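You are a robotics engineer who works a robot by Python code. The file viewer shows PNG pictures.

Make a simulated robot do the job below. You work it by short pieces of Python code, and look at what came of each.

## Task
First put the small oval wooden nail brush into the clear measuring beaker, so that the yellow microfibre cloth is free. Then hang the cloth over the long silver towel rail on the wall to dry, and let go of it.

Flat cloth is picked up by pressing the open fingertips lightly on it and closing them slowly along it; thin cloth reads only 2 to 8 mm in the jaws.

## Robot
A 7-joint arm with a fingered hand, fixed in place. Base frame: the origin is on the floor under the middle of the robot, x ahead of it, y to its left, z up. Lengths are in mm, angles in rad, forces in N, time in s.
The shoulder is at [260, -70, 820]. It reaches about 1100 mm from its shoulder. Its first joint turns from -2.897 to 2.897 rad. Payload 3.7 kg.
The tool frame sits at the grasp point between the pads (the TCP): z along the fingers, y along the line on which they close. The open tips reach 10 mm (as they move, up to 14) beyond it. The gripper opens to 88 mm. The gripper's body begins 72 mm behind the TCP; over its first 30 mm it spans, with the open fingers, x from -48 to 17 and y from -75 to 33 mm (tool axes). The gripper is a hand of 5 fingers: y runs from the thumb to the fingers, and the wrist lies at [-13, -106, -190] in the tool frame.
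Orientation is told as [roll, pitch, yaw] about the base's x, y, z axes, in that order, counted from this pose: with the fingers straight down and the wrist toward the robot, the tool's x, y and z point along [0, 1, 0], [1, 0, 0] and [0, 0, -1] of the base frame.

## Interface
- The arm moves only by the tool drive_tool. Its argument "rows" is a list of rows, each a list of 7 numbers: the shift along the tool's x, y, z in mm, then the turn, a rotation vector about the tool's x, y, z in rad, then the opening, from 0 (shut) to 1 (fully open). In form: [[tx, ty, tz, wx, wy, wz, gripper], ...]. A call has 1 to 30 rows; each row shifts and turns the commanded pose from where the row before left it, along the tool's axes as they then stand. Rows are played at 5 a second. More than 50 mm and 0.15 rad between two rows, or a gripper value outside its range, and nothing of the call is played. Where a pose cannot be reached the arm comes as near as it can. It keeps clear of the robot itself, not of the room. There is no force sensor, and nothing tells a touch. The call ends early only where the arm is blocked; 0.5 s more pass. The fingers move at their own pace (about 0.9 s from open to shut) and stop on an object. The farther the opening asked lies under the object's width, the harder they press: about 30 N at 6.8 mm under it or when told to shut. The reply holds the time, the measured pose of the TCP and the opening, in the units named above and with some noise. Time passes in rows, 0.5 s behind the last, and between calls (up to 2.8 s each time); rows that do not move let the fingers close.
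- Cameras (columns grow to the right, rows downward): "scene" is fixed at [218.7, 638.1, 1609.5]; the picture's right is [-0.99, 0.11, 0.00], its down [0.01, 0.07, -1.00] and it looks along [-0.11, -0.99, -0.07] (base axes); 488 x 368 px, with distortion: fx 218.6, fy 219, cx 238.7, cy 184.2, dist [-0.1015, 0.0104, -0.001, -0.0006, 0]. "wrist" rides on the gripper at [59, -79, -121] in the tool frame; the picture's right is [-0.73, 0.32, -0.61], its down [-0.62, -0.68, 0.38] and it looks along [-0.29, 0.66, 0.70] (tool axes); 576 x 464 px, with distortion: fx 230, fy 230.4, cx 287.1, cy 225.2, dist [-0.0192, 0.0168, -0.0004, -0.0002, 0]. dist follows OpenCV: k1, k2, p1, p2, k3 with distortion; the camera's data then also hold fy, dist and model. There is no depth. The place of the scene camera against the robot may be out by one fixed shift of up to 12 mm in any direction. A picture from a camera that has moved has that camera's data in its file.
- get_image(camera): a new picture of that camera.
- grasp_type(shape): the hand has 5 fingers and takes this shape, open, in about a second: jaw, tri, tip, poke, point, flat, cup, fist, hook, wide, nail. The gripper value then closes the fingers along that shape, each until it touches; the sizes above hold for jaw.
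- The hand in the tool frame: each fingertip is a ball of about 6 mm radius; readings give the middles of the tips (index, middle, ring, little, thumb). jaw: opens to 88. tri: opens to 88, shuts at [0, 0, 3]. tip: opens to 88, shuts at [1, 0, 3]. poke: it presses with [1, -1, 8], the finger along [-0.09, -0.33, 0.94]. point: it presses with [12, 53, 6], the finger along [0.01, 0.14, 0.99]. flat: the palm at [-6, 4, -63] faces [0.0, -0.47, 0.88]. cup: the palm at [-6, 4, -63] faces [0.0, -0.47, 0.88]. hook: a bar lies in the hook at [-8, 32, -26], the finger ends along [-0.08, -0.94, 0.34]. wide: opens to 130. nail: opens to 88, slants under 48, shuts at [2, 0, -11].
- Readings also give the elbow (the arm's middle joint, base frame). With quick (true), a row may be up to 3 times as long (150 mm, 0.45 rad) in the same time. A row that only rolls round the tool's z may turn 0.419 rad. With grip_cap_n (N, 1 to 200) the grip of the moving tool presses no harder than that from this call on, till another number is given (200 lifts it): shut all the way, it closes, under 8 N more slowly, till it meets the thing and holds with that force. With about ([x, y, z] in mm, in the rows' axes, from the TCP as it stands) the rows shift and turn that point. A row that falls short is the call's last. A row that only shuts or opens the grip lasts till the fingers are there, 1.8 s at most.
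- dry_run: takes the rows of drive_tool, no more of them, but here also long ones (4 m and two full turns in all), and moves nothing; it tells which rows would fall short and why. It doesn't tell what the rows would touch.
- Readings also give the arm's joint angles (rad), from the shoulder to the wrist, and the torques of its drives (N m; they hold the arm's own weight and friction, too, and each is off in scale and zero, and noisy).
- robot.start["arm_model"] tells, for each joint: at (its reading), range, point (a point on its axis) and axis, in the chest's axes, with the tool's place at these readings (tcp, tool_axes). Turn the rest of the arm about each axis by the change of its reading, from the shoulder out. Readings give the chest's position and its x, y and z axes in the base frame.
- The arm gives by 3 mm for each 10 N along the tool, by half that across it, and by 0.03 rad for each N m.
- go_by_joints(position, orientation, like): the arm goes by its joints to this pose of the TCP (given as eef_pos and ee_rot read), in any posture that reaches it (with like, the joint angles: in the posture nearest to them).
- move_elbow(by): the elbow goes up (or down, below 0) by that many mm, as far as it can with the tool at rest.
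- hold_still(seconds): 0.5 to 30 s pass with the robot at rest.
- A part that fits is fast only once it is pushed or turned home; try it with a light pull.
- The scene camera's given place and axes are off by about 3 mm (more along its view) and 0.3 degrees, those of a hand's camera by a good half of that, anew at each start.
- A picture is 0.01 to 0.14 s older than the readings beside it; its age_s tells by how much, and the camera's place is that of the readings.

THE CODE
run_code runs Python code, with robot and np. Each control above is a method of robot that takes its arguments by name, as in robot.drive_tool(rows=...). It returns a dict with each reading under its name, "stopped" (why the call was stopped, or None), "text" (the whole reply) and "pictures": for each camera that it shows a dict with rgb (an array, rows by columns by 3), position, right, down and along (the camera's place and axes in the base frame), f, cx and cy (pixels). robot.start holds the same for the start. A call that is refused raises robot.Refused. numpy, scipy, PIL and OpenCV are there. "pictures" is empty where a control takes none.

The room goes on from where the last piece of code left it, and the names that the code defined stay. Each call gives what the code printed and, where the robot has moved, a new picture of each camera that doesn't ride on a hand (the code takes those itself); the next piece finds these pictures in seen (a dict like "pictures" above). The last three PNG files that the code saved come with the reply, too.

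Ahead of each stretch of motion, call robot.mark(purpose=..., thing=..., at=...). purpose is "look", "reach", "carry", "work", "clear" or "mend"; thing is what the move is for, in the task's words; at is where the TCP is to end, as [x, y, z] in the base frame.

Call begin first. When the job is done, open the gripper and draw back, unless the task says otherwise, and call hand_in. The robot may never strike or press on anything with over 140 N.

Request:
begin()

```text
The code runs in /workdir/runs/start0.
clock: 0.0
eef_pos: [184.8, -499.5, 1207.0]
ee_rot: [0.0, 0.0, 0.001]
width: 87.4
shape: jaw
fingertips: [[5.1, 49.6, 1.7], [-9.3, 50.9, 3.1], [-22.9, 49.8, 0.5], [-36.6, 48.3, -16.2], [0.2, -50.2, 0.8]]
joint angles: [-0.176, -0.661, -1.206, 1.309, -0.061, 1.74, -1.079]
joint torques: [1.78, 16.72, 6.47, -7.99, 0.86, -0.23, -0.03]
elbow: [-2.2, -157.1, 1196.1]
chest position: [260.5, -1.8, 819.9]
chest axes: [[1.0, 0.0004, -0.0004], [-0.0004, 1.0, 0.0009], [0.0004, -0.0009, 1.0]]
at 0 s; pictures: scene
```

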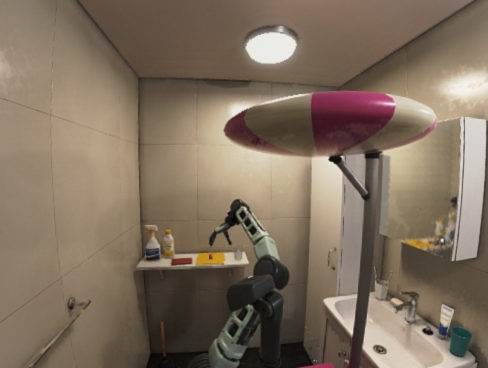

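```python
from PIL import Image
import cv2, json
print({k:(v if k not in('pictures',) else list(v.keys())) for k,v in robot.start.items()})
def save(p,name,scale=1,crop=None):
    im=Image.fromarray(p['rgb'])
    if crop: im=im.crop(crop)
    im=im.resize((int(im.width*scale),int(im.height*scale)),Image.LANCZOS)
    im.save(name)
s=robot.get_image(camera='scene')['pictures']['scene']
w0=robot.get_image(camera='wrist')['pictures']['wrist']
print({k:v for k,v in w0.items() if k!='rgb'})
print({k:v for k,v in s.items() if k!='rgb'})
save(s,'s.png',3); save(w0,'w.png',2); save(s,'s2.png',8,(125,190,275,300))
```

```text
{'stopped': None, 'text': 'clock: 0.0\neef_pos: [184.8, -499.5, 1207.0]\nee_rot: [0.0, 0.0, 0.001]\nwidth: 87.4\nshape: jaw\nfingertips: [[5.1, 49.6, 1.7], [-9.3, 50.9, 3.1], [-22.9, 49.8, 0.5], [-36.6, 48.3, -16.2], [0.2, -50.2, 0.8]]\njoint angles: [-0.176, -0.661, -1.206, 1.309, -0.061, 1.74, -1.079]\njoint torques: [1.78, 16.72, 6.47, -7.99, 0.86, -0.23, -0.03]\nelbow: [-2.2, -157.1, 1196.1]\nchest position: [260.5, -1.8, 819.9]\nchest axes: [[1.0, 0.0004, -0.0004], [-0.0004, 1.0, 0.0009], [0.0004, -0.0009, 1.0]]', 'clock': 0.0, 'eef_pos': [184.8, -499.5, 1207.0], 'ee_rot': [0.0, 0.0, 0.001], 'width': 87.4, 'shape': 'jaw', 'fingertips': [[5.1, 49.6, 1.7], [-9.3, 50.9, 3.1], [-22.9, 49.8, 0.5], [-36.6, 48.3, -16.2], [0.2, -50.2, 0.8]], 'joint angles': [-0.176, -0.661, -1.206, 1.309, -0.061, 1.74, -1.079], 'joint torques': [1.78, 16.72, 6.47, -7.99, 0.86, -0.23, -0.03], 'elbow': [-2.2, -157.1, 1196.1], 'chest position': [260.5, -1.8, 819.9], 'chest axes': [[1.0, 0.0004, -0.0004], [-0.0004, 1.0, 0.0009], [0.0004, -0.0009, 1.0]], 'pictures': ['scene', 'wrist'], 'arm_model': {'at': [-0.1761, -0.66165, -1.20567, 1.30882, -0.06039, 1.73992, -1.07861], 'range':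 [[-2.86234, 2.86234], [-1.46608, 2.05949], [-2.56563, 2.56563], [0.03491, 2.56563], [-2.86234, 2.86234], [-2.00713, 2.00713], [-3.00197, 3.00197]], 'point': [[-0.2, -69.4, -159.5], [-0.3, -69.2, 0.5], [-85.0, -84.2, 110.9], [-264.1, -155.5, 377.6], [-257.8, -265.3, 462.3], [-182.1, -509.4, 579.7], [-139.9, -509.6, 523.8]], 'axis': [[0.0004, -0.0009, -1.0], [-0.1752, 0.9845, -0.001], [-0.6052, -0.1069, 0.7888], [0.6627, 0.4812, 0.5737], [0.2691, -0.868, 0.4172], [0.7037, 0.473, 0.5302], [0.6029, -0.0027, -0.7978]], 'slides': [False, False, False, False, False, False, False], 'tcp': [-75.9, -497.4, 390.0], 'tool_axes': [[0.0012, 1.0, -0.0024], [1.0, -0.0012, 0.0014], [0.0014, -0.0024, -1.0]]}}
{'position': array([ 104.5, -440.5, 1327.8]), 'right': array([ 0.3213, -0.7254,  0.6087]), 'down': array([-0.682 , -0.6232, -0.3827]), 'along': array([ 0.6569, -0.2922, -0.695 ]), 'f': 230.0, 'cx': 287.1, 'cy': 225.2, 'fy': 230.4, 'dist': array([-0.0192,  0.0168, -0.0004, -0.0002,  0.    ]), 'model': 'radial', 'age_s': 0.02}
{'position': array([ 218.7,  638.1, 1609.5]), 'right': array([-0.9938,  0.1112,  0.    ]), 'down': array([ 0.0073,  0.065 , -0.9979]), 'along': array([-0.111 , -0.9917, -0.0654]), 'f': 218.6, 'cx': 238.7, 'cy': 184.2, 'fy': 219.0, 'dist': array([-0.1015,  0.0104, -0.001 , -0.0006,  0.    ]), 'model': 'radial', 'age_s': 0.033}
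at 0 s; pictures: s.png, w.png, s2.png
```

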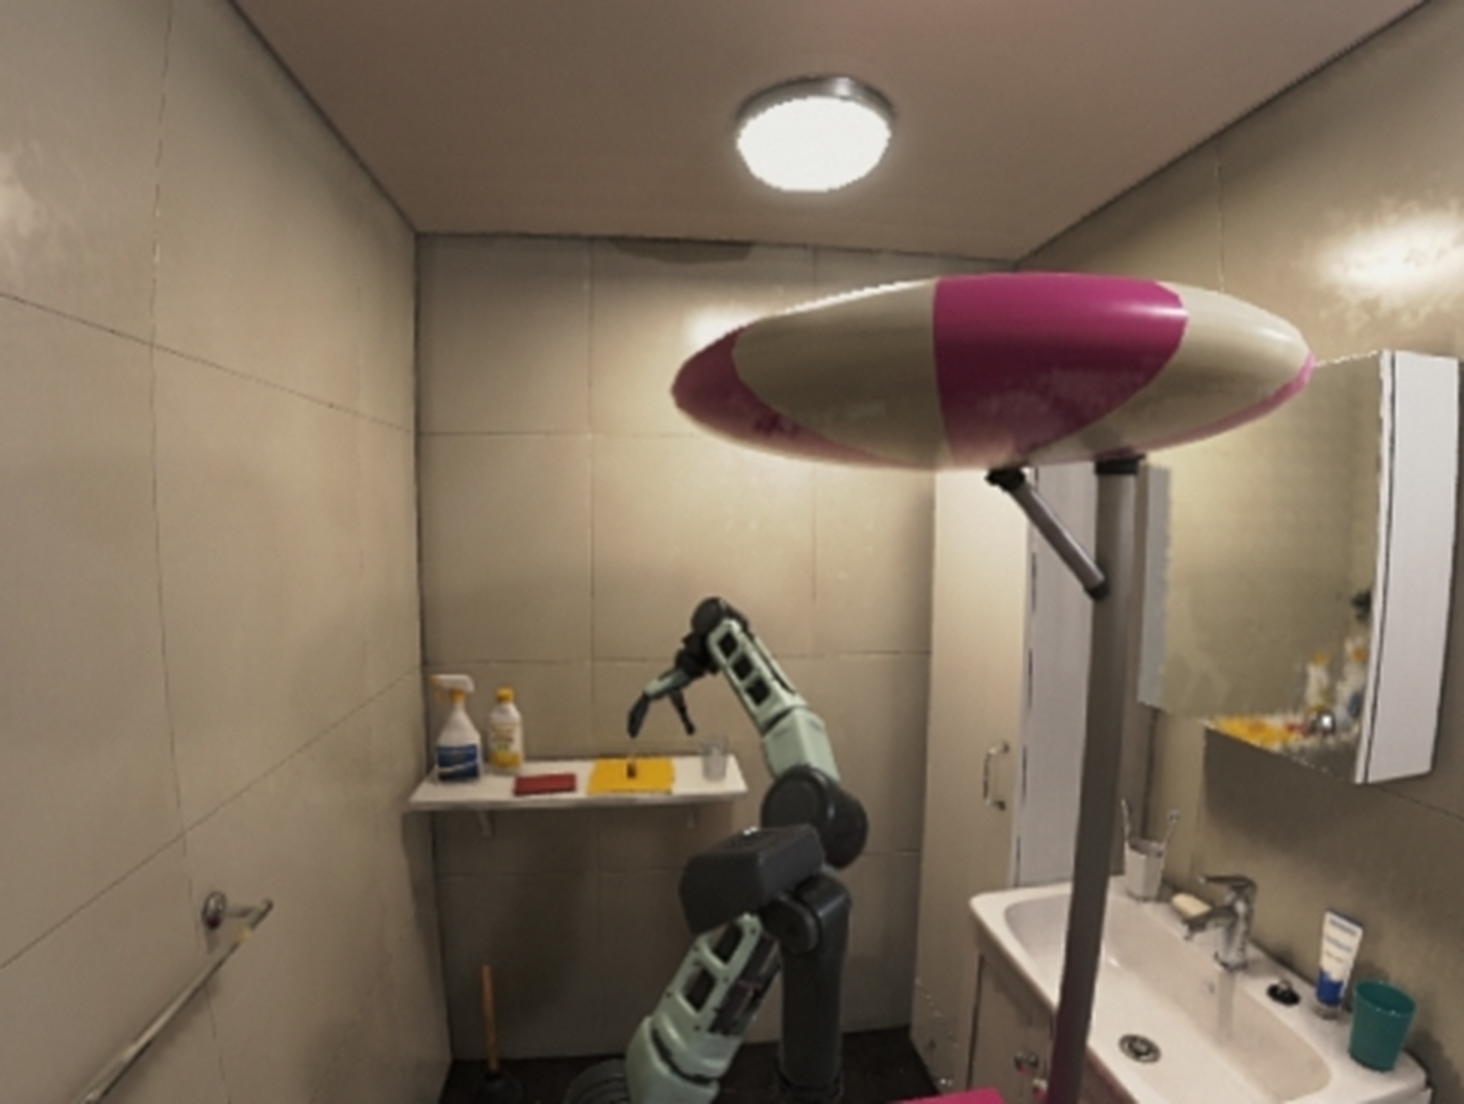

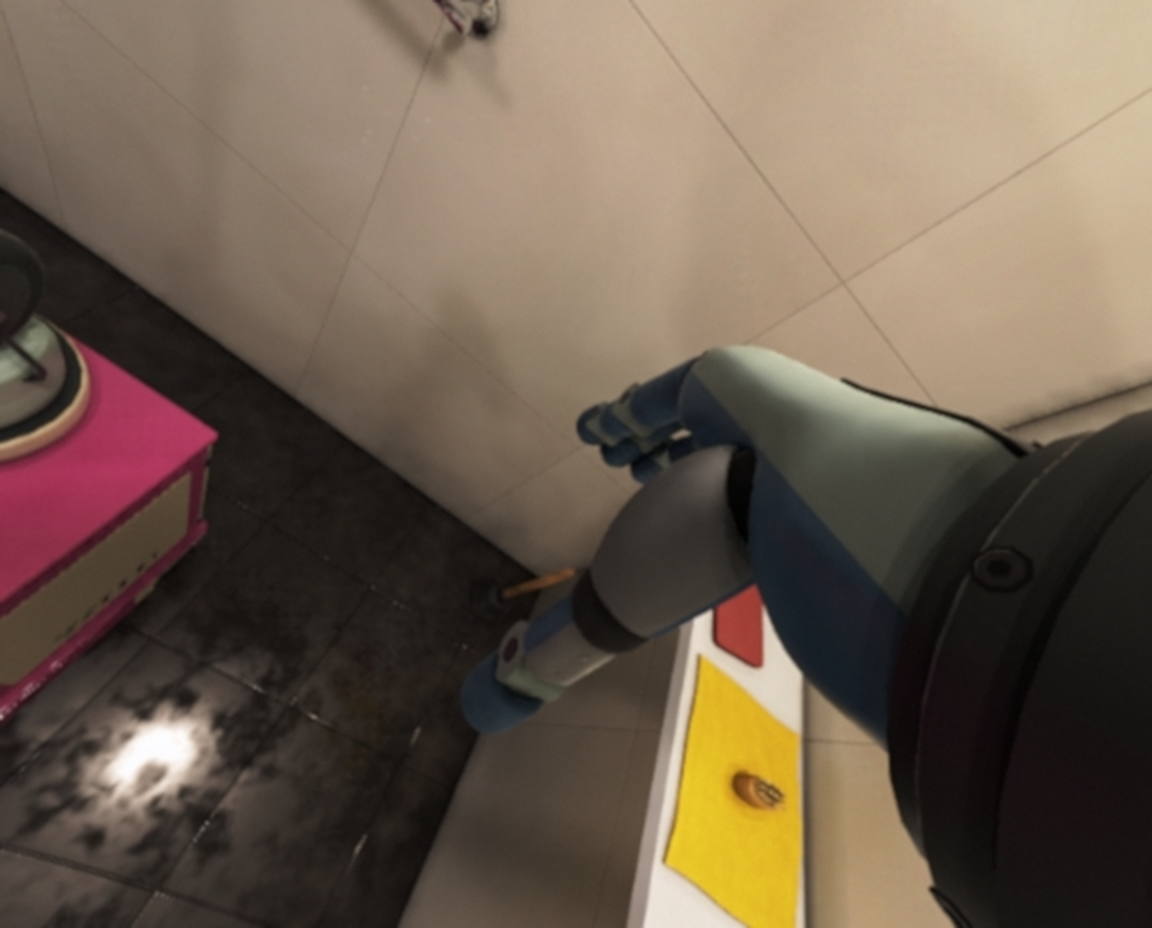

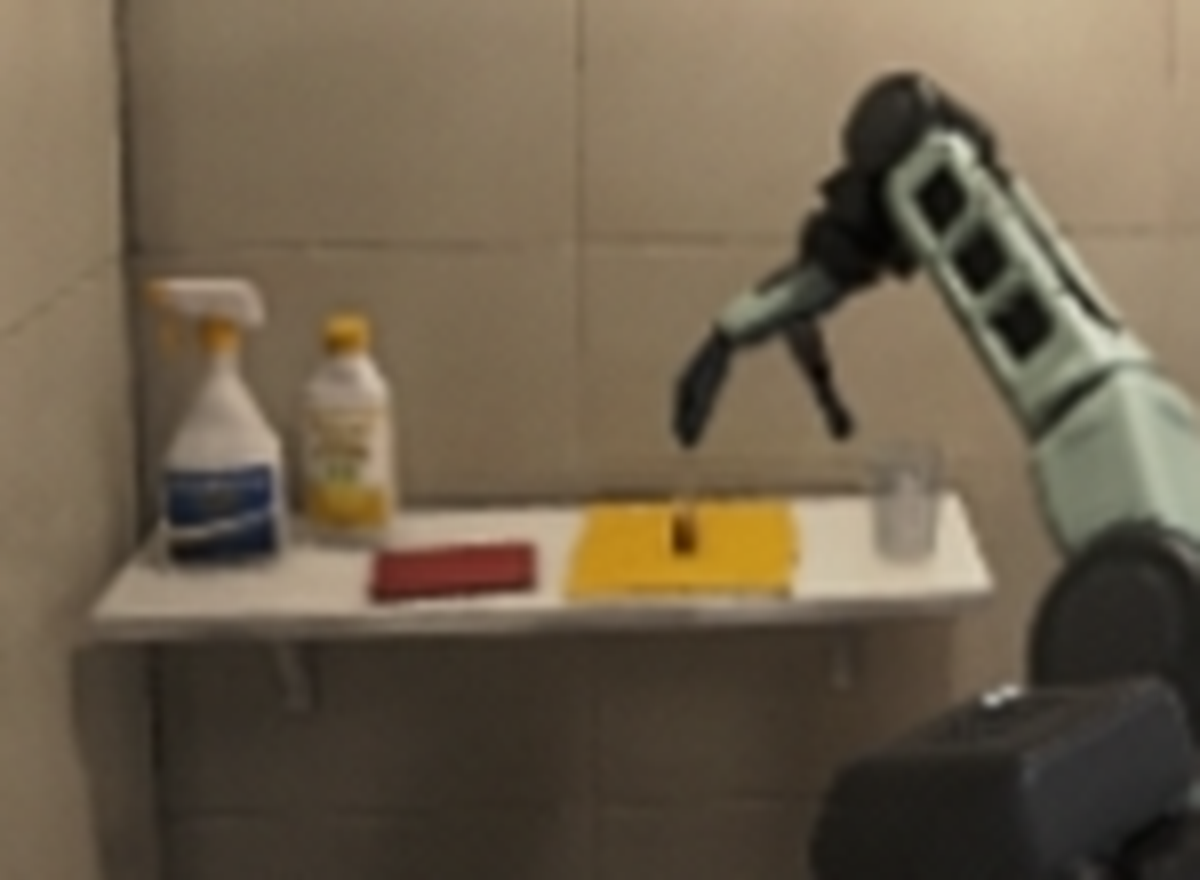

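```python
from scipy.spatial.transform import Rotation as Rot
np.set_printoptions(precision=3,suppress=True,linewidth=160)
def KD(p): return np.array([[p['f'],0,p['cx']],[0,p['fy'],p['cy']],[0,0,1.]]),np.array(p['dist'],float)
def Rc(p): return np.array([p['right'],p['down'],p['along']],float)
def ray(p,u,v):
    K,D=KD(p)
    x=cv2.undistortPointsIter(np.array([[[u,v]]],float),K,D,None,None,(cv2.TERM_CRITERIA_COUNT|cv2.TERM_CRITERIA_EPS,100,1e-9))[0,0]
    d=Rc(p).T@np.array([x[0],x[1],1.]); return np.array(p['position'],float),d/np.linalg.norm(d)
def proj(p,X):
    K,D=KD(p); X=np.atleast_2d(np.array(X,float))
    c=(X-p['position'])@Rc(p).T
    return cv2.projectPoints(c,np.zeros(3),np.zeros(3),K,D)[0][:,0,:]
def tri(*obs):
    A=np.zeros((3,3));b=np.zeros(3);rs=[]
    for p,u,v in obs:
        o,d=ray(p,u,v);M=np.eye(3)-np.outer(d,d);A+=M;b+=M@o;rs.append((o,M))
    X=np.linalg.solve(A,b)
    return X,[round(float(np.linalg.norm(M@(X-o))),1) for o,M in rs]
def onplane(p,u,v,ax,val):
    o,d=ray(p,u,v); return o+d*(val-o[ax])/d[ax]
# average several pictures for less noise
def avg(cam,n=8):
    ps=[robot.get_image(camera=cam)['pictures'][cam] for _ in range(n)]
    p=dict(ps[-1]); p['rgb']=np.mean([q['rgb'] for q in ps],axis=0).round().astype(np.uint8); 
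    for k in('position','right','down','along'): p[k]=np.mean([q[k] for q in ps],axis=0)
    return p
def zoom(p,name,box,scale,pts=None,step=10,gain=1.0):
    x0,y0,x1,y1=box
    im=np.clip(p['rgb'][y0:y1,x0:x1].astype(float)*gain,0,255).astype(np.uint8)
    im=np.ascontiguousarray(cv2.resize(im,None,fx=scale,fy=scale,interpolation=cv2.INTER_CUBIC))
    for x in range((x0//step+1)*step,x1,step):
        X=int((x-x0+.5)*scale); cv2.line(im,(X,0),(X,8),(0,255,255),1); cv2.putText(im,str(x),(X-12,20),0,0.4,(0,255,255),1)
    for y in range((y0//step+1)*step,y1,step):
        Y=int((y-y0+.5)*scale); cv2.line(im,(0,Y),(8,Y),(0,255,255),1); cv2.putText(im,str(y),(10,Y+4),0,0.4,(0,255,255),1)
    if pts is not None:
        for u,v in pts: cv2.circle(im,(int((u-x0+.5)*scale),int((v-y0+.5)*scale)),2,(0,255,0),-1)
    Image.fromarray(im).save(name)
s0=avg('scene'); w0=avg('wrist')
zoom(s0,'a.png',(160,235,260,280),12)
zoom(w0,'b.png',(300,280,420,464),6)
zoom(s0,'c.png',(0,280,110,368),10)
```

```text
at 0 s; pictures: a.png, b.png, c.png
```

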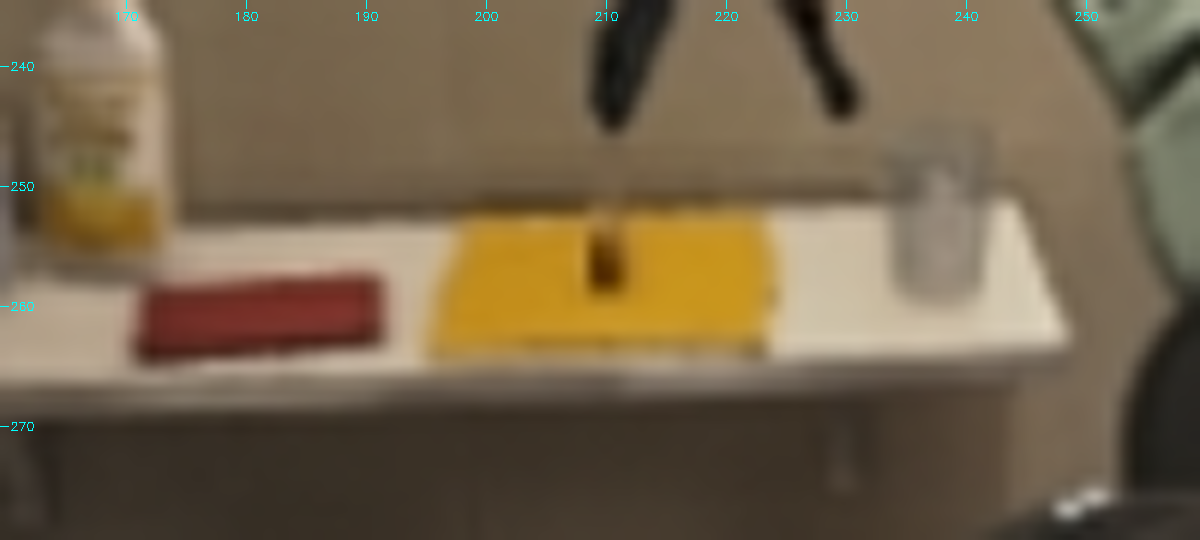

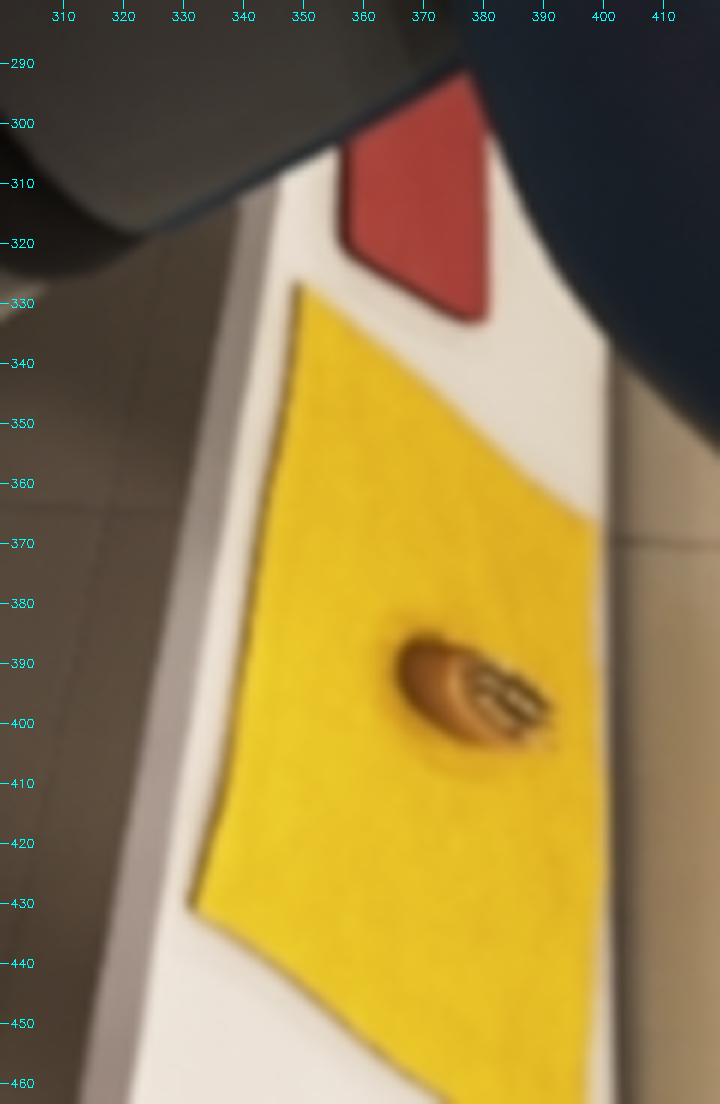

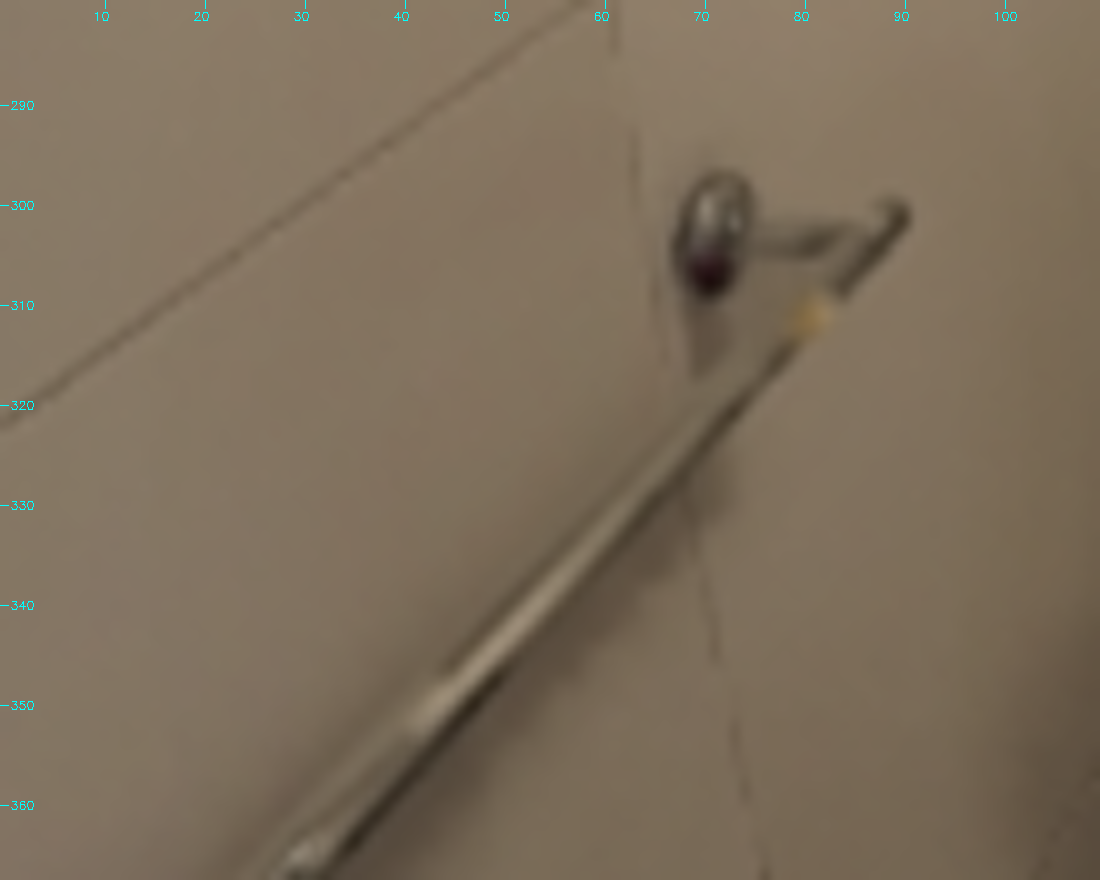

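```python
print('cloth front +x',tri((s0,195,264.5),(w0,349.3,326.5)))
print('cloth front -x',tri((s0,223.5,264),(w0,331,431)))
print('cloth back +x',tri((s0,198,252.3),(w0,399.5,367)))
print('red front -x',tri((s0,191.3,263),(w0,356,321)))
print('brush',tri((s0,210,256),(w0,376,394)))
print('rail mount',tri((s0,71,303),(w0,240,7)))
zoom(w0,'b.png',(190,0,280,60),10)
print('tip check',proj(s0,[[184.8+50,-499.5,1207],[184.8-50,-499.5,1207]]))
```

```text
cloth front +x (array([ 359.091, -875.213,  935.269]), [5.1, 5.1])
cloth front -x (array([ 154.628, -860.235,  939.887]), [5.6, 5.6])
cloth back +x (array([  350.769, -1079.778,   944.32 ]), [7.9, 7.9])
red front -x (array([ 386.453, -898.435,  935.467]), [7.1, 7.1])
brush (array([ 251.38 , -965.071,  957.867]), [7.5, 7.5])
rail mount (array([ 801.546, -190.553, 1076.194]), [5.4, 5.4])
tip check [[211.936 245.835]
 [230.66  245.205]]
at 0 s; pictures: b.png
```

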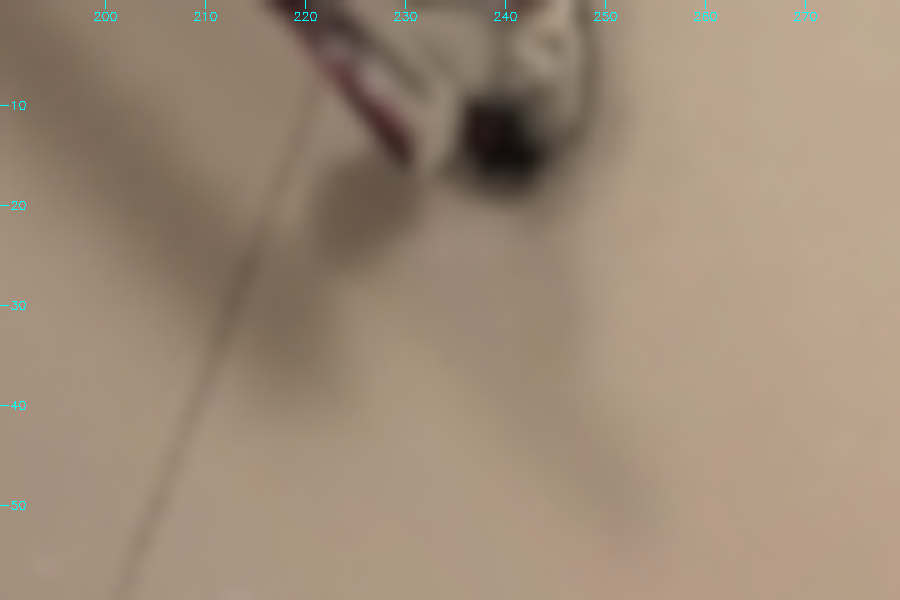

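```python
AM=robot.start['arm_model']; CH=np.array(robot.start['chest position']); CA=np.array(robot.start['chest axes']).T
q0=np.array(AM['at']); PT=np.array(AM['point']); AX=np.array(AM['axis']); AX=AX/np.linalg.norm(AX,axis=1)[:,None]; RG=np.array(AM['range'])
R0=np.array([[0,1,0],[1,0,0],[0,0,-1.]]).T
def rpy2R(e): return Rot.from_euler('xyz',e).as_matrix()@R0
def R2rpy(R): return Rot.from_matrix(R@R0.T).as_euler('xyz')
def fk(q,full=False):
    R=np.eye(3);t=np.zeros(3);pts=[]
    for i in range(7):
        pts.append(CH+CA@(R@PT[i]+t))
        Ri=Rot.from_rotvec(AX[i]*(q[i]-q0[i])).as_matrix()
        t=R@(PT[i]-Ri@PT[i])+t; R=R@Ri
    p=CH+CA@(R@np.array(AM['tcp'])+t); Rt=CA@R@np.array(AM['tool_axes']).T
    return (p,Rt,np.array(pts)) if full else (p,Rt)
from scipy.optimize import least_squares
def ik(p,R,qi,w=0.5):
    def f(q):
        a,B=fk(q); return np.r_[a-p,300*Rot.from_matrix(B@R.T).as_rotvec(),w*(q-qi)]
    r=least_squares(f,np.clip(qi,RG[:,0]+1e-3,RG[:,1]-1e-3),bounds=(RG[:,0],RG[:,1]))
    return r.x,np.linalg.norm(r.fun[:6])
print(fk(q0,True))
def ortho(p,z,xr,yr,res=0.25,name=None,step=10):
    # top view: image right = -x , image down = +y (as seen from the robot looking at -y)
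    xs=np.arange(xr[1],xr[0],-res); ys=np.arange(yr[0],yr[1],res)
    X,Y=np.meshgrid(xs,ys); uv=proj(p,np.c_[X.ravel(),Y.ravel(),np.full(X.size,z)]).astype(np.float32)
    im=cv2.remap(p['rgb'],uv[:,0].reshape(X.shape),uv[:,1].reshape(X.shape),cv2.INTER_CUBIC)
    for x in range(int(xr[0]//step+1)*step,int(xr[1]),step):
        c=int((xr[1]-x)/res); cv2.line(im,(c,0),(c,8),(0,255,255),1); cv2.putText(im,str(x),(c-12,20),0,0.35,(0,0,255),1)
    for y in range(int(yr[0]//step+1)*step,int(yr[1]),step):
        c=int((y-yr[0])/res); cv2.line(im,(0,c),(8,c),(0,255,255),1); cv2.putText(im,str(y),(10,c+4),0,0.35,(0,0,255),1)
    if name: Image.fromarray(im).save(name)
    return im
ortho(w0,940,(100,420),(-1110,-820),0.35,'a.png',20)
zoom(w0,'b.png',(355,375,405,415),20)
for uv in [(233.5,247),(242.3,247),(234,258),(241.5,258),(237.7,259.8),(248.5,262.8),(244,251.5)]: print(uv,onplane(s0,uv[0]+1.2,uv[1]+1.6,2,940))
```

```text
(array([ 184.955, -499.581, 1209.483]), array([[ 0.001,  1.   ,  0.001],
       [ 1.   , -0.001, -0.001],
       [-0.002,  0.001, -1.   ]]), array([[ 260.264,  -71.057,  660.338],
       [ 260.228,  -71.001,  820.338],
       [ 175.578,  -86.134,  930.758],
       [  -3.387, -157.745, 1197.466],
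       [   2.991, -267.619, 1282.064],
       [  78.836, -511.795, 1399.214],
       [ 121.013, -511.927, 1343.297]]))
(233.5, 247) [   51.157 -1165.367   940.   ]
(242.3, 247) [  -23.584 -1156.902   940.   ]
(234, 258) [  69.114 -933.43   940.   ]
(241.5, 258) [  13.206 -927.102  940.   ]
(237.7, 259.8) [  45.204 -897.747  940.   ]
(248.5, 262.8) [ -25.374 -837.117  940.   ]
(244, 251.5) [  -23.654 -1053.757   940.   ]
at 0 s; pictures: a.png, b.png
```

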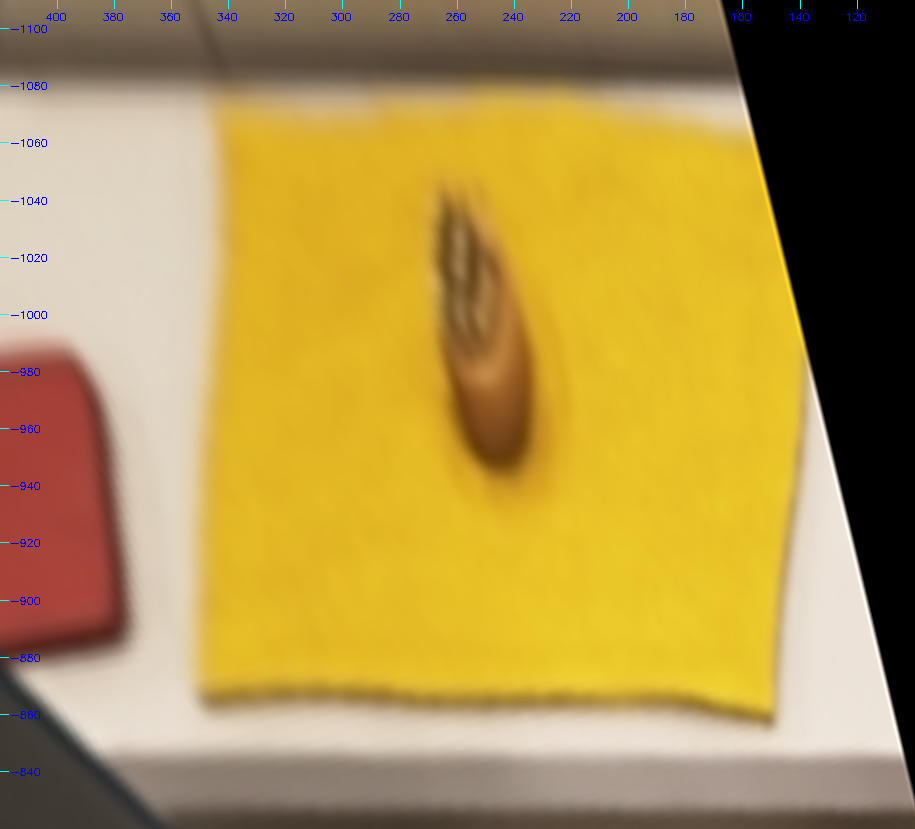

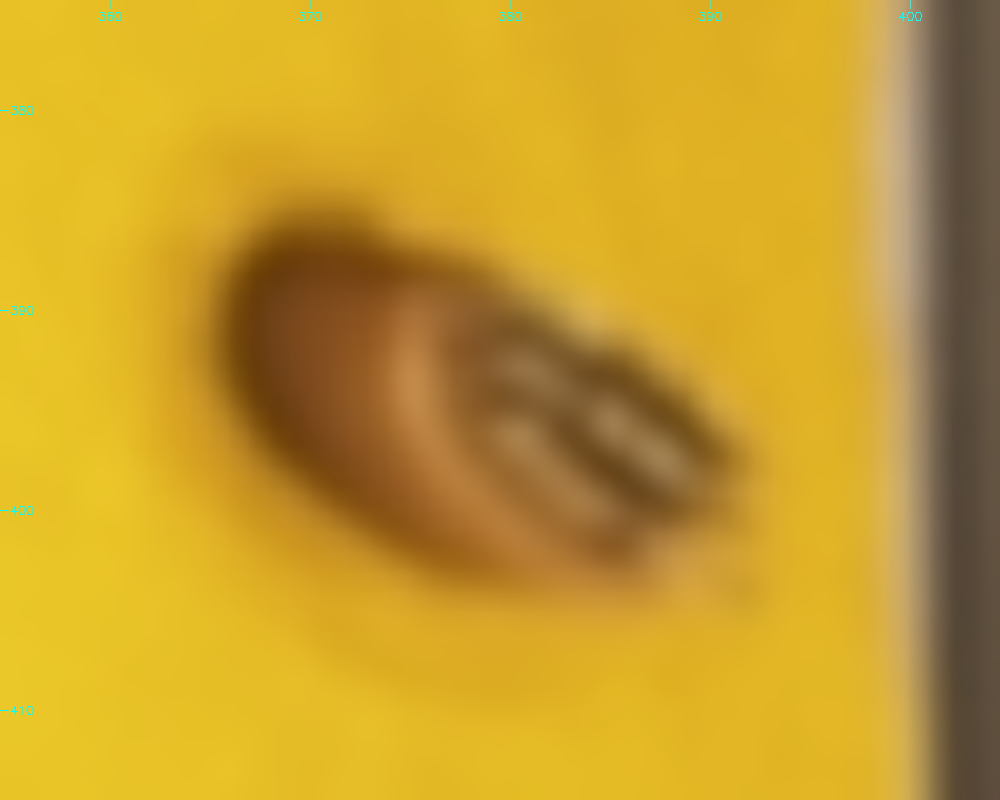

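```python
def Rz(a): return Rot.from_euler('z',a,degrees=True).as_matrix()
def Rx(a): return Rot.from_euler('x',a,degrees=True).as_matrix()
def Ry(a): return Rot.from_euler('y',a,degrees=True).as_matrix()
def ikpath(poses,q):
    p,R=fk(q)
    for P,RR in poses:
        rv=Rot.from_matrix(RR@R.T).as_rotvec()
        for t in np.linspace(0,1,12)[1:]:
            q,e=ik(p+(np.array(P)-p)*t,Rot.from_rotvec(rv*t).as_matrix()@R,q,w=3)
        q,e=ik(np.array(P),RR,q,w=.5)
        p,R=np.array(P,float),RR
    return q,e
for yaw in (5,-90,-175):
  for a in (0,20,30,40,50):
    R=(Rz(yaw)@Rx(-a)@R0) if yaw==5 else (Rz(yaw)@Rx(a)@R0 if yaw==-175 else Rx(-a)@Rz(yaw)@R0)
    q,e=ikpath([((220,-750,1100),Rx(-15)@Rz(yaw/2)@R0),((245,-975,952),R)],q0)
    print(yaw,a,q,round(e,1),R[:,2],fk(q,True)[2][3])
```

```text
5 0 [-1.344 -1.198 -1.892  0.19  -0.523  1.728 -1.505] 85.6 [ 0.  0. -1.] [ 200.521 -507.942  977.889]
5 20 [-1.332 -1.2   -1.805  0.19  -0.589  1.561 -1.695] 32.9 [ 0.03  -0.341 -0.94 ] [ 196.253 -506.448  980.329]
5 30 [-1.324 -1.206 -1.763  0.19  -0.602  1.479 -1.797] 6.6 [ 0.044 -0.498 -0.866] [ 193.001 -506.425  979.052]
5 40 [-1.084 -1.186 -1.665  0.654 -0.618  1.155 -1.771] 0.0 [ 0.056 -0.64  -0.766] [  94.451 -474.022  991.759]
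5 50 [-0.959 -1.202 -1.604  0.891 -0.648  0.917 -1.817] 0.0 [ 0.067 -0.763 -0.643] [  44.579 -451.666  987.3  ]
-90 0 [-1.334 -0.938 -2.475  0.65  -0.629  1.02   0.174] 0.0 [ 0.  0. -1.] [ 192.635 -461.593 1069.67 ]
-90 20 [-1.236 -0.747 -2.566  1.128 -0.796  0.414  0.483] 0.0 [ 0.    -0.342 -0.94 ] [ 169.303 -402.077 1138.785]
-90 30 [-1.203 -0.711 -2.566  1.274 -1.468  0.219  1.159] 0.0 [ 0.    -0.5   -0.866] [ 162.761 -387.984 1150.953]
-90 40 [-1.182 -0.7   -2.566  1.384  0.554 -0.279 -0.873] 0.0 [ 0.    -0.643 -0.766] [ 157.269 -382.586 1154.399]
-90 50 [-1.169 -0.713 -2.566  1.461  0.149 -0.493 -0.493] 0.0 [ 0.    -0.766 -0.643] [ 151.618 -385.254 1150.083]
-175 0 [-1.622 -1.144 -2.566  0.19  -1.214  1.732  1.476] 48.3 [ 0.  0. -1.] [ 305.539 -508.312  981.642]
-175 20 [-1.555 -1.041 -2.566  0.433 -1.183  1.497  1.79 ] 0.0 [ 0.03  -0.341 -0.94 ] [ 276.379 -491.612 1025.604]
-175 30 [-1.461 -0.898 -2.566  0.79  -1.215  1.277  2.082] 0.0 [ 0.044 -0.498 -0.866] [ 240.723 -457.901 1083.45 ]
-175 40 [-1.41  -0.822 -2.566  0.997 -1.321  1.109  2.34 ] 0.0 [ 0.056 -0.64  -0.766] [ 224.462 -435.675 1111.936]
-175 50 [-1.376 -0.777 -2.566  1.149 -1.489  0.987  2.62 ] 0.0 [ 0.067 -0.763 -0.643] [ 214.497 -420.848 1128.247]
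at 0 s; pictures: none, as the robot has not moved
```

```python
p_start=np.array(robot.start['eef_pos']); R_start=rpy2R(robot.start['ee_rot'])
CAMP=R_start.T@(w0['position']-p_start); CAMR=Rc(w0)@R_start
print(CAMP,CAMR)
def vcam(P,R):
    c=dict(w0); c['position']=np.array(P)+R@CAMP; M=CAMR@R.T; c['right'],c['down'],c['along']=M; return c
targets=np.array([[245,-975,955],[42,-927,940],[42,-927,1025]])
for P,R in [((215,-800,1085),Rx(-35)@Rz(-10)@R0),((170,-770,1110),Rx(-30)@Rz(-20)@R0),((180,-780,1110),Rx(-35)@Rz(-30)@R0),((170,-760,1120),Rx(-40)@Rz(-15)@R0),((190,-800,1100),Rx(-30)@Rz(-40)@R0)]:
    c=vcam(P,R); print(P,c['position'],proj(c,targets).round().tolist(),ikpath([(P,R)],q0))
```

```text
[  59.08   -80.241 -120.8  ] [[-0.726  0.321 -0.609]
 [-0.623 -0.683  0.383]
 [-0.293  0.657  0.695]]
(215, -800, 1085) [ 146.237 -671.638 1142.589] [[239.0, 304.0], [116.0, 531.0], [201.0, 585.0]] (array([-0.594, -0.863, -1.545,  1.272, -0.447,  0.948, -1.327]), np.float64(1.908420104367087e-08))
(170, -770, 1110) [ 114.805 -637.753 1173.135] [[250.0, 276.0], [195.0, 431.0], [258.0, 444.0]] (array([-0.484, -0.814, -1.532,  1.279, -0.371,  0.969, -1.197]), np.float64(2.917828152604608e-08))
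(180, -780, 1110) [ 140.049 -635.935 1156.594] [[228.0, 270.0], [191.0, 436.0], [259.0, 437.0]] (array([-0.423, -0.77 , -1.55 ,  1.402, -0.345,  0.707, -1.097]), np.float64(5.776431341472049e-08))
(170, -760, 1120) [ 107.784 -622.726 1162.507] [[224.0, 278.0], [144.0, 432.0], [212.0, 448.0]] (array([-0.397, -0.839, -1.435,  1.382, -0.401,  0.854, -1.332]), np.float64(4.830623331408894e-08))
(190, -800, 1100) [ 166.508 -655.738 1156.198] [[233.0, 264.0], [225.0, 434.0], [292.0, 429.0]] (array([-0.495, -0.713, -1.672,  1.377, -0.325,  0.655, -0.906]), np.float64(5.616774077723587e-08))
at 0 s; pictures: none, as the robot has not moved
```

```python
CMD={'p':p_start.copy(),'R':R_start.copy(),'g':1.0}
LAST={}
from scipy.interpolate import CubicSpline, PchipInterpolator
from scipy.spatial.transform import RotationSpline, Slerp
def mkrows(poses,start=None):
    p,R=(CMD['p'],CMD['R']) if start is None else start
    rows=[]
    for P,RR,g in poses:
        rows.append([*(R.T@(np.array(P)-p)),*Rot.from_matrix(R.T@RR).as_rotvec(),float(np.clip(g,0,1))]); p,R=np.array(P,float),RR
    return [[float(x) for x in r] for r in rows]
def plan(wps,v=40,wv=0.12,n=None,ease=True):
    # wps: list of (P,R,g); smooth path through them
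    Ps=np.array([CMD['p']]+[np.array(w[0],float) for w in wps]); Rs=[CMD['R']]+[w[1] for w in wps]; gs=[CMD['g']]+[w[2] for w in wps]
    d=[max(np.linalg.norm(Ps[i+1]-Ps[i])/v,Rot.from_matrix(Rs[i].T@Rs[i+1]).magnitude()/wv,1e-3) for i in range(len(wps))]
    T=np.r_[0,np.cumsum(d)]
    cs=PchipInterpolator(T,Ps) if len(wps)>1 else (lambda t: Ps[0]+np.outer(t/T[-1],Ps[1]-Ps[0]))
    sl=Slerp(T,Rot.from_matrix(Rs))
    N=n or int(np.ceil(T[-1]))+(2 if ease else 0)
    while True:
        vel=np.ones(N)
        if ease and N>=4: vel[0]=vel[-1]=0.35; vel[1]=vel[-2]=0.75
        t=np.clip(np.cumsum(vel)/vel.sum()*T[-1],0,T[-1])
        poses=list(zip(cs(t),sl(t).as_matrix(),np.interp(t,T,gs)))
        rows=np.array(mkrows(poses))
        if np.linalg.norm(rows[:,:3],axis=1).max()<49.5 and np.linalg.norm(rows[:,3:6],axis=1).max()<0.148: return poses
        N+=1
def report(r):
    LAST.update(r); p=np.array(r['eef_pos']); R=rpy2R(r['ee_rot'])
    print('t',r['clock'],'pos',p,'err',p-CMD['p'],'rot err',Rot.from_matrix(R@CMD['R'].T).as_rotvec(),'w',r['width'],'stopped',r['stopped'])
    print('  q',r['joint angles'],'tau',r['joint torques'],'elbow',r['elbow'])
def play(poses,**kw):
    for i in range(0,len(poses),30):
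        ch=poses[i:i+30]
        r=robot.drive_tool(rows=mkrows(ch),**kw)
        CMD['p'],CMD['R'],CMD['g']=np.array(ch[-1][0],float),ch[-1][1],ch[-1][2]
        report(r)
        if r['stopped']: print(r['text']); break
    return r
def dry(poses):
    r=robot.dry_run(rows=mkrows(poses)[:30]); print(r['text']); return r
P1=np.array([160,-770,1110.]); R1=Rx(-28)@Rz(-20)@R0
print(proj(vcam(P1,R1),targets))
pl=plan([(P1,R1,0.8)]); print(len(pl)); dry(pl)
```

```text
[[255.67  271.26 ]
 [203.974 419.346]
 [265.089 431.011]]
10
every row is in reach
fingertips at the last pose, as now bent (base frame): [[207.0, -781.0, 1117.0], [203.0, -793.0, 1122.0], [198.0, -803.0, 1131.0], [192.0, -806.0, 1150.0], [112.0, -754.0, 1104.0]]
at 0 s; pictures: scene
```

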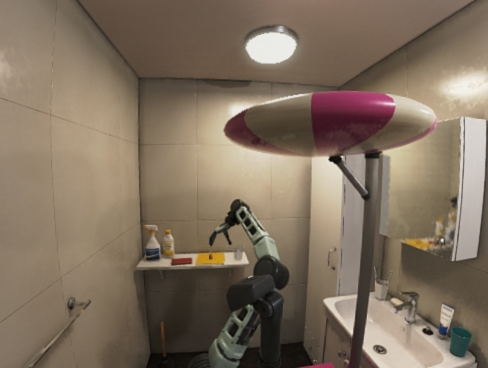

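```python
robot.mark(purpose='reach',thing='small oval wooden nail brush',at=P1.tolist())
play(plan([(P1,R1,1.0)]))
w1=avg('wrist'); s1=avg('scene')
save(w1,'w.png',2)
zoom(w1,'a.png',(220,235,300,305),12)
zoom(w1,'b.png',(160,370,320,464),7)
```

```text
t 3.1 pos [ 158.9 -770.6 1110.6] err [-1.1 -0.6  0.6] rot err [ 0.001 -0.    -0.009] w 87.4 stopped None
  q [-0.497, -0.813, -1.546, 1.234, -0.365, 1.026, -1.192] tau [1.84, 25.06, 8.32, -7.5, 0.77, -0.51, -0.01] elbow [-16.1, -265.8, 1140.3]
at 3 s; pictures: scene, w.png, a.png, b.png
```

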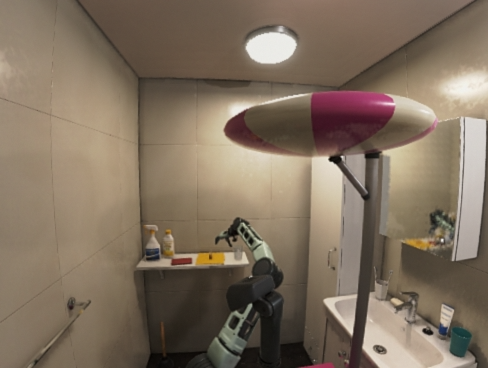

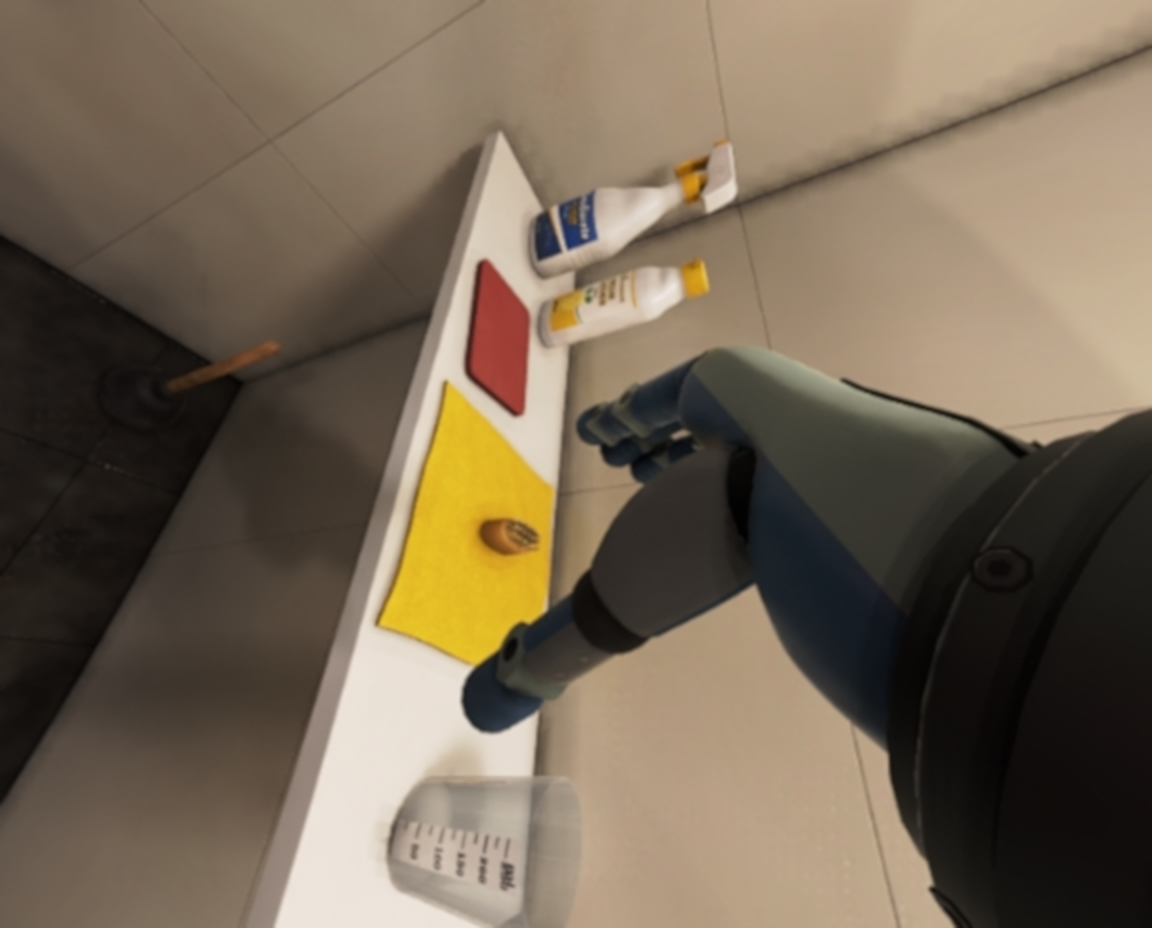

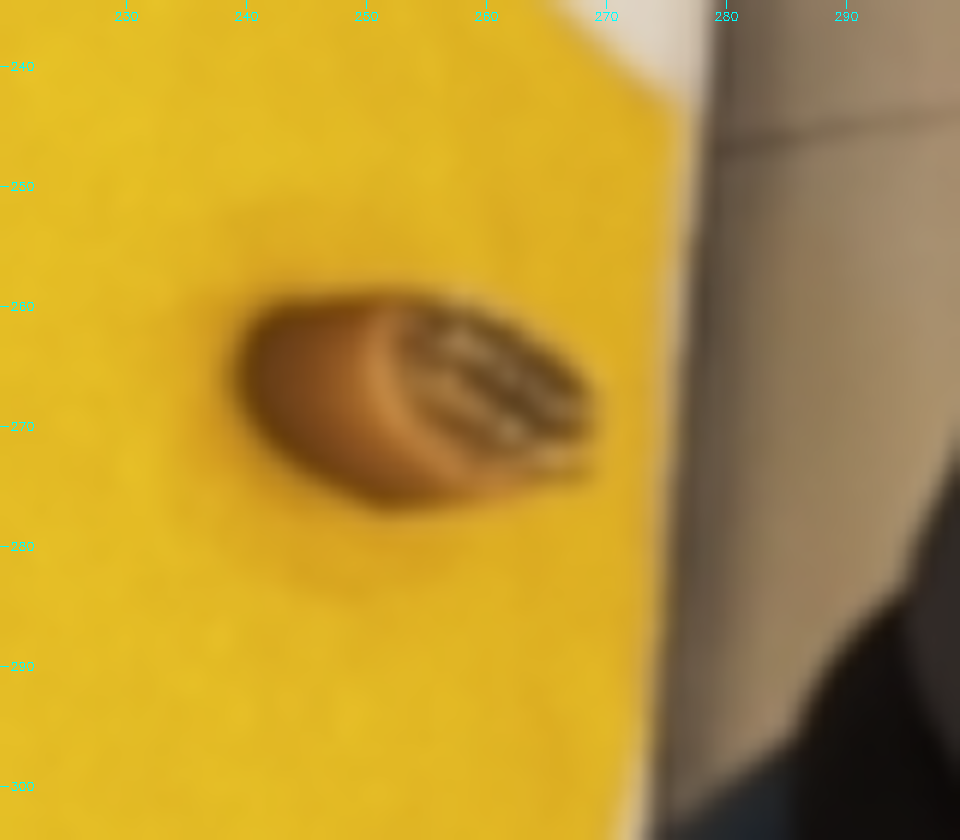

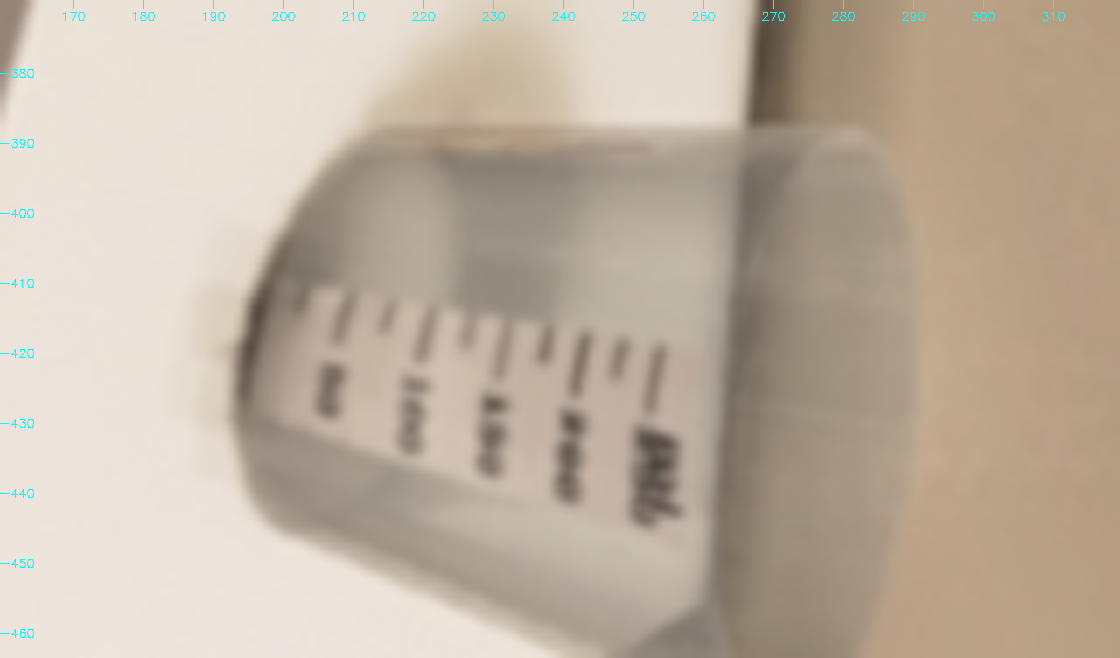

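```python
zoom(w1,'a.png',(175,170,295,330),6)
zoom(w1,'b.png',(225,50,380,215),6)
zoom(s1,'c.png',(128,215,258,280),10)
```

```text
at 3 s; pictures: a.png, b.png, c.png
```

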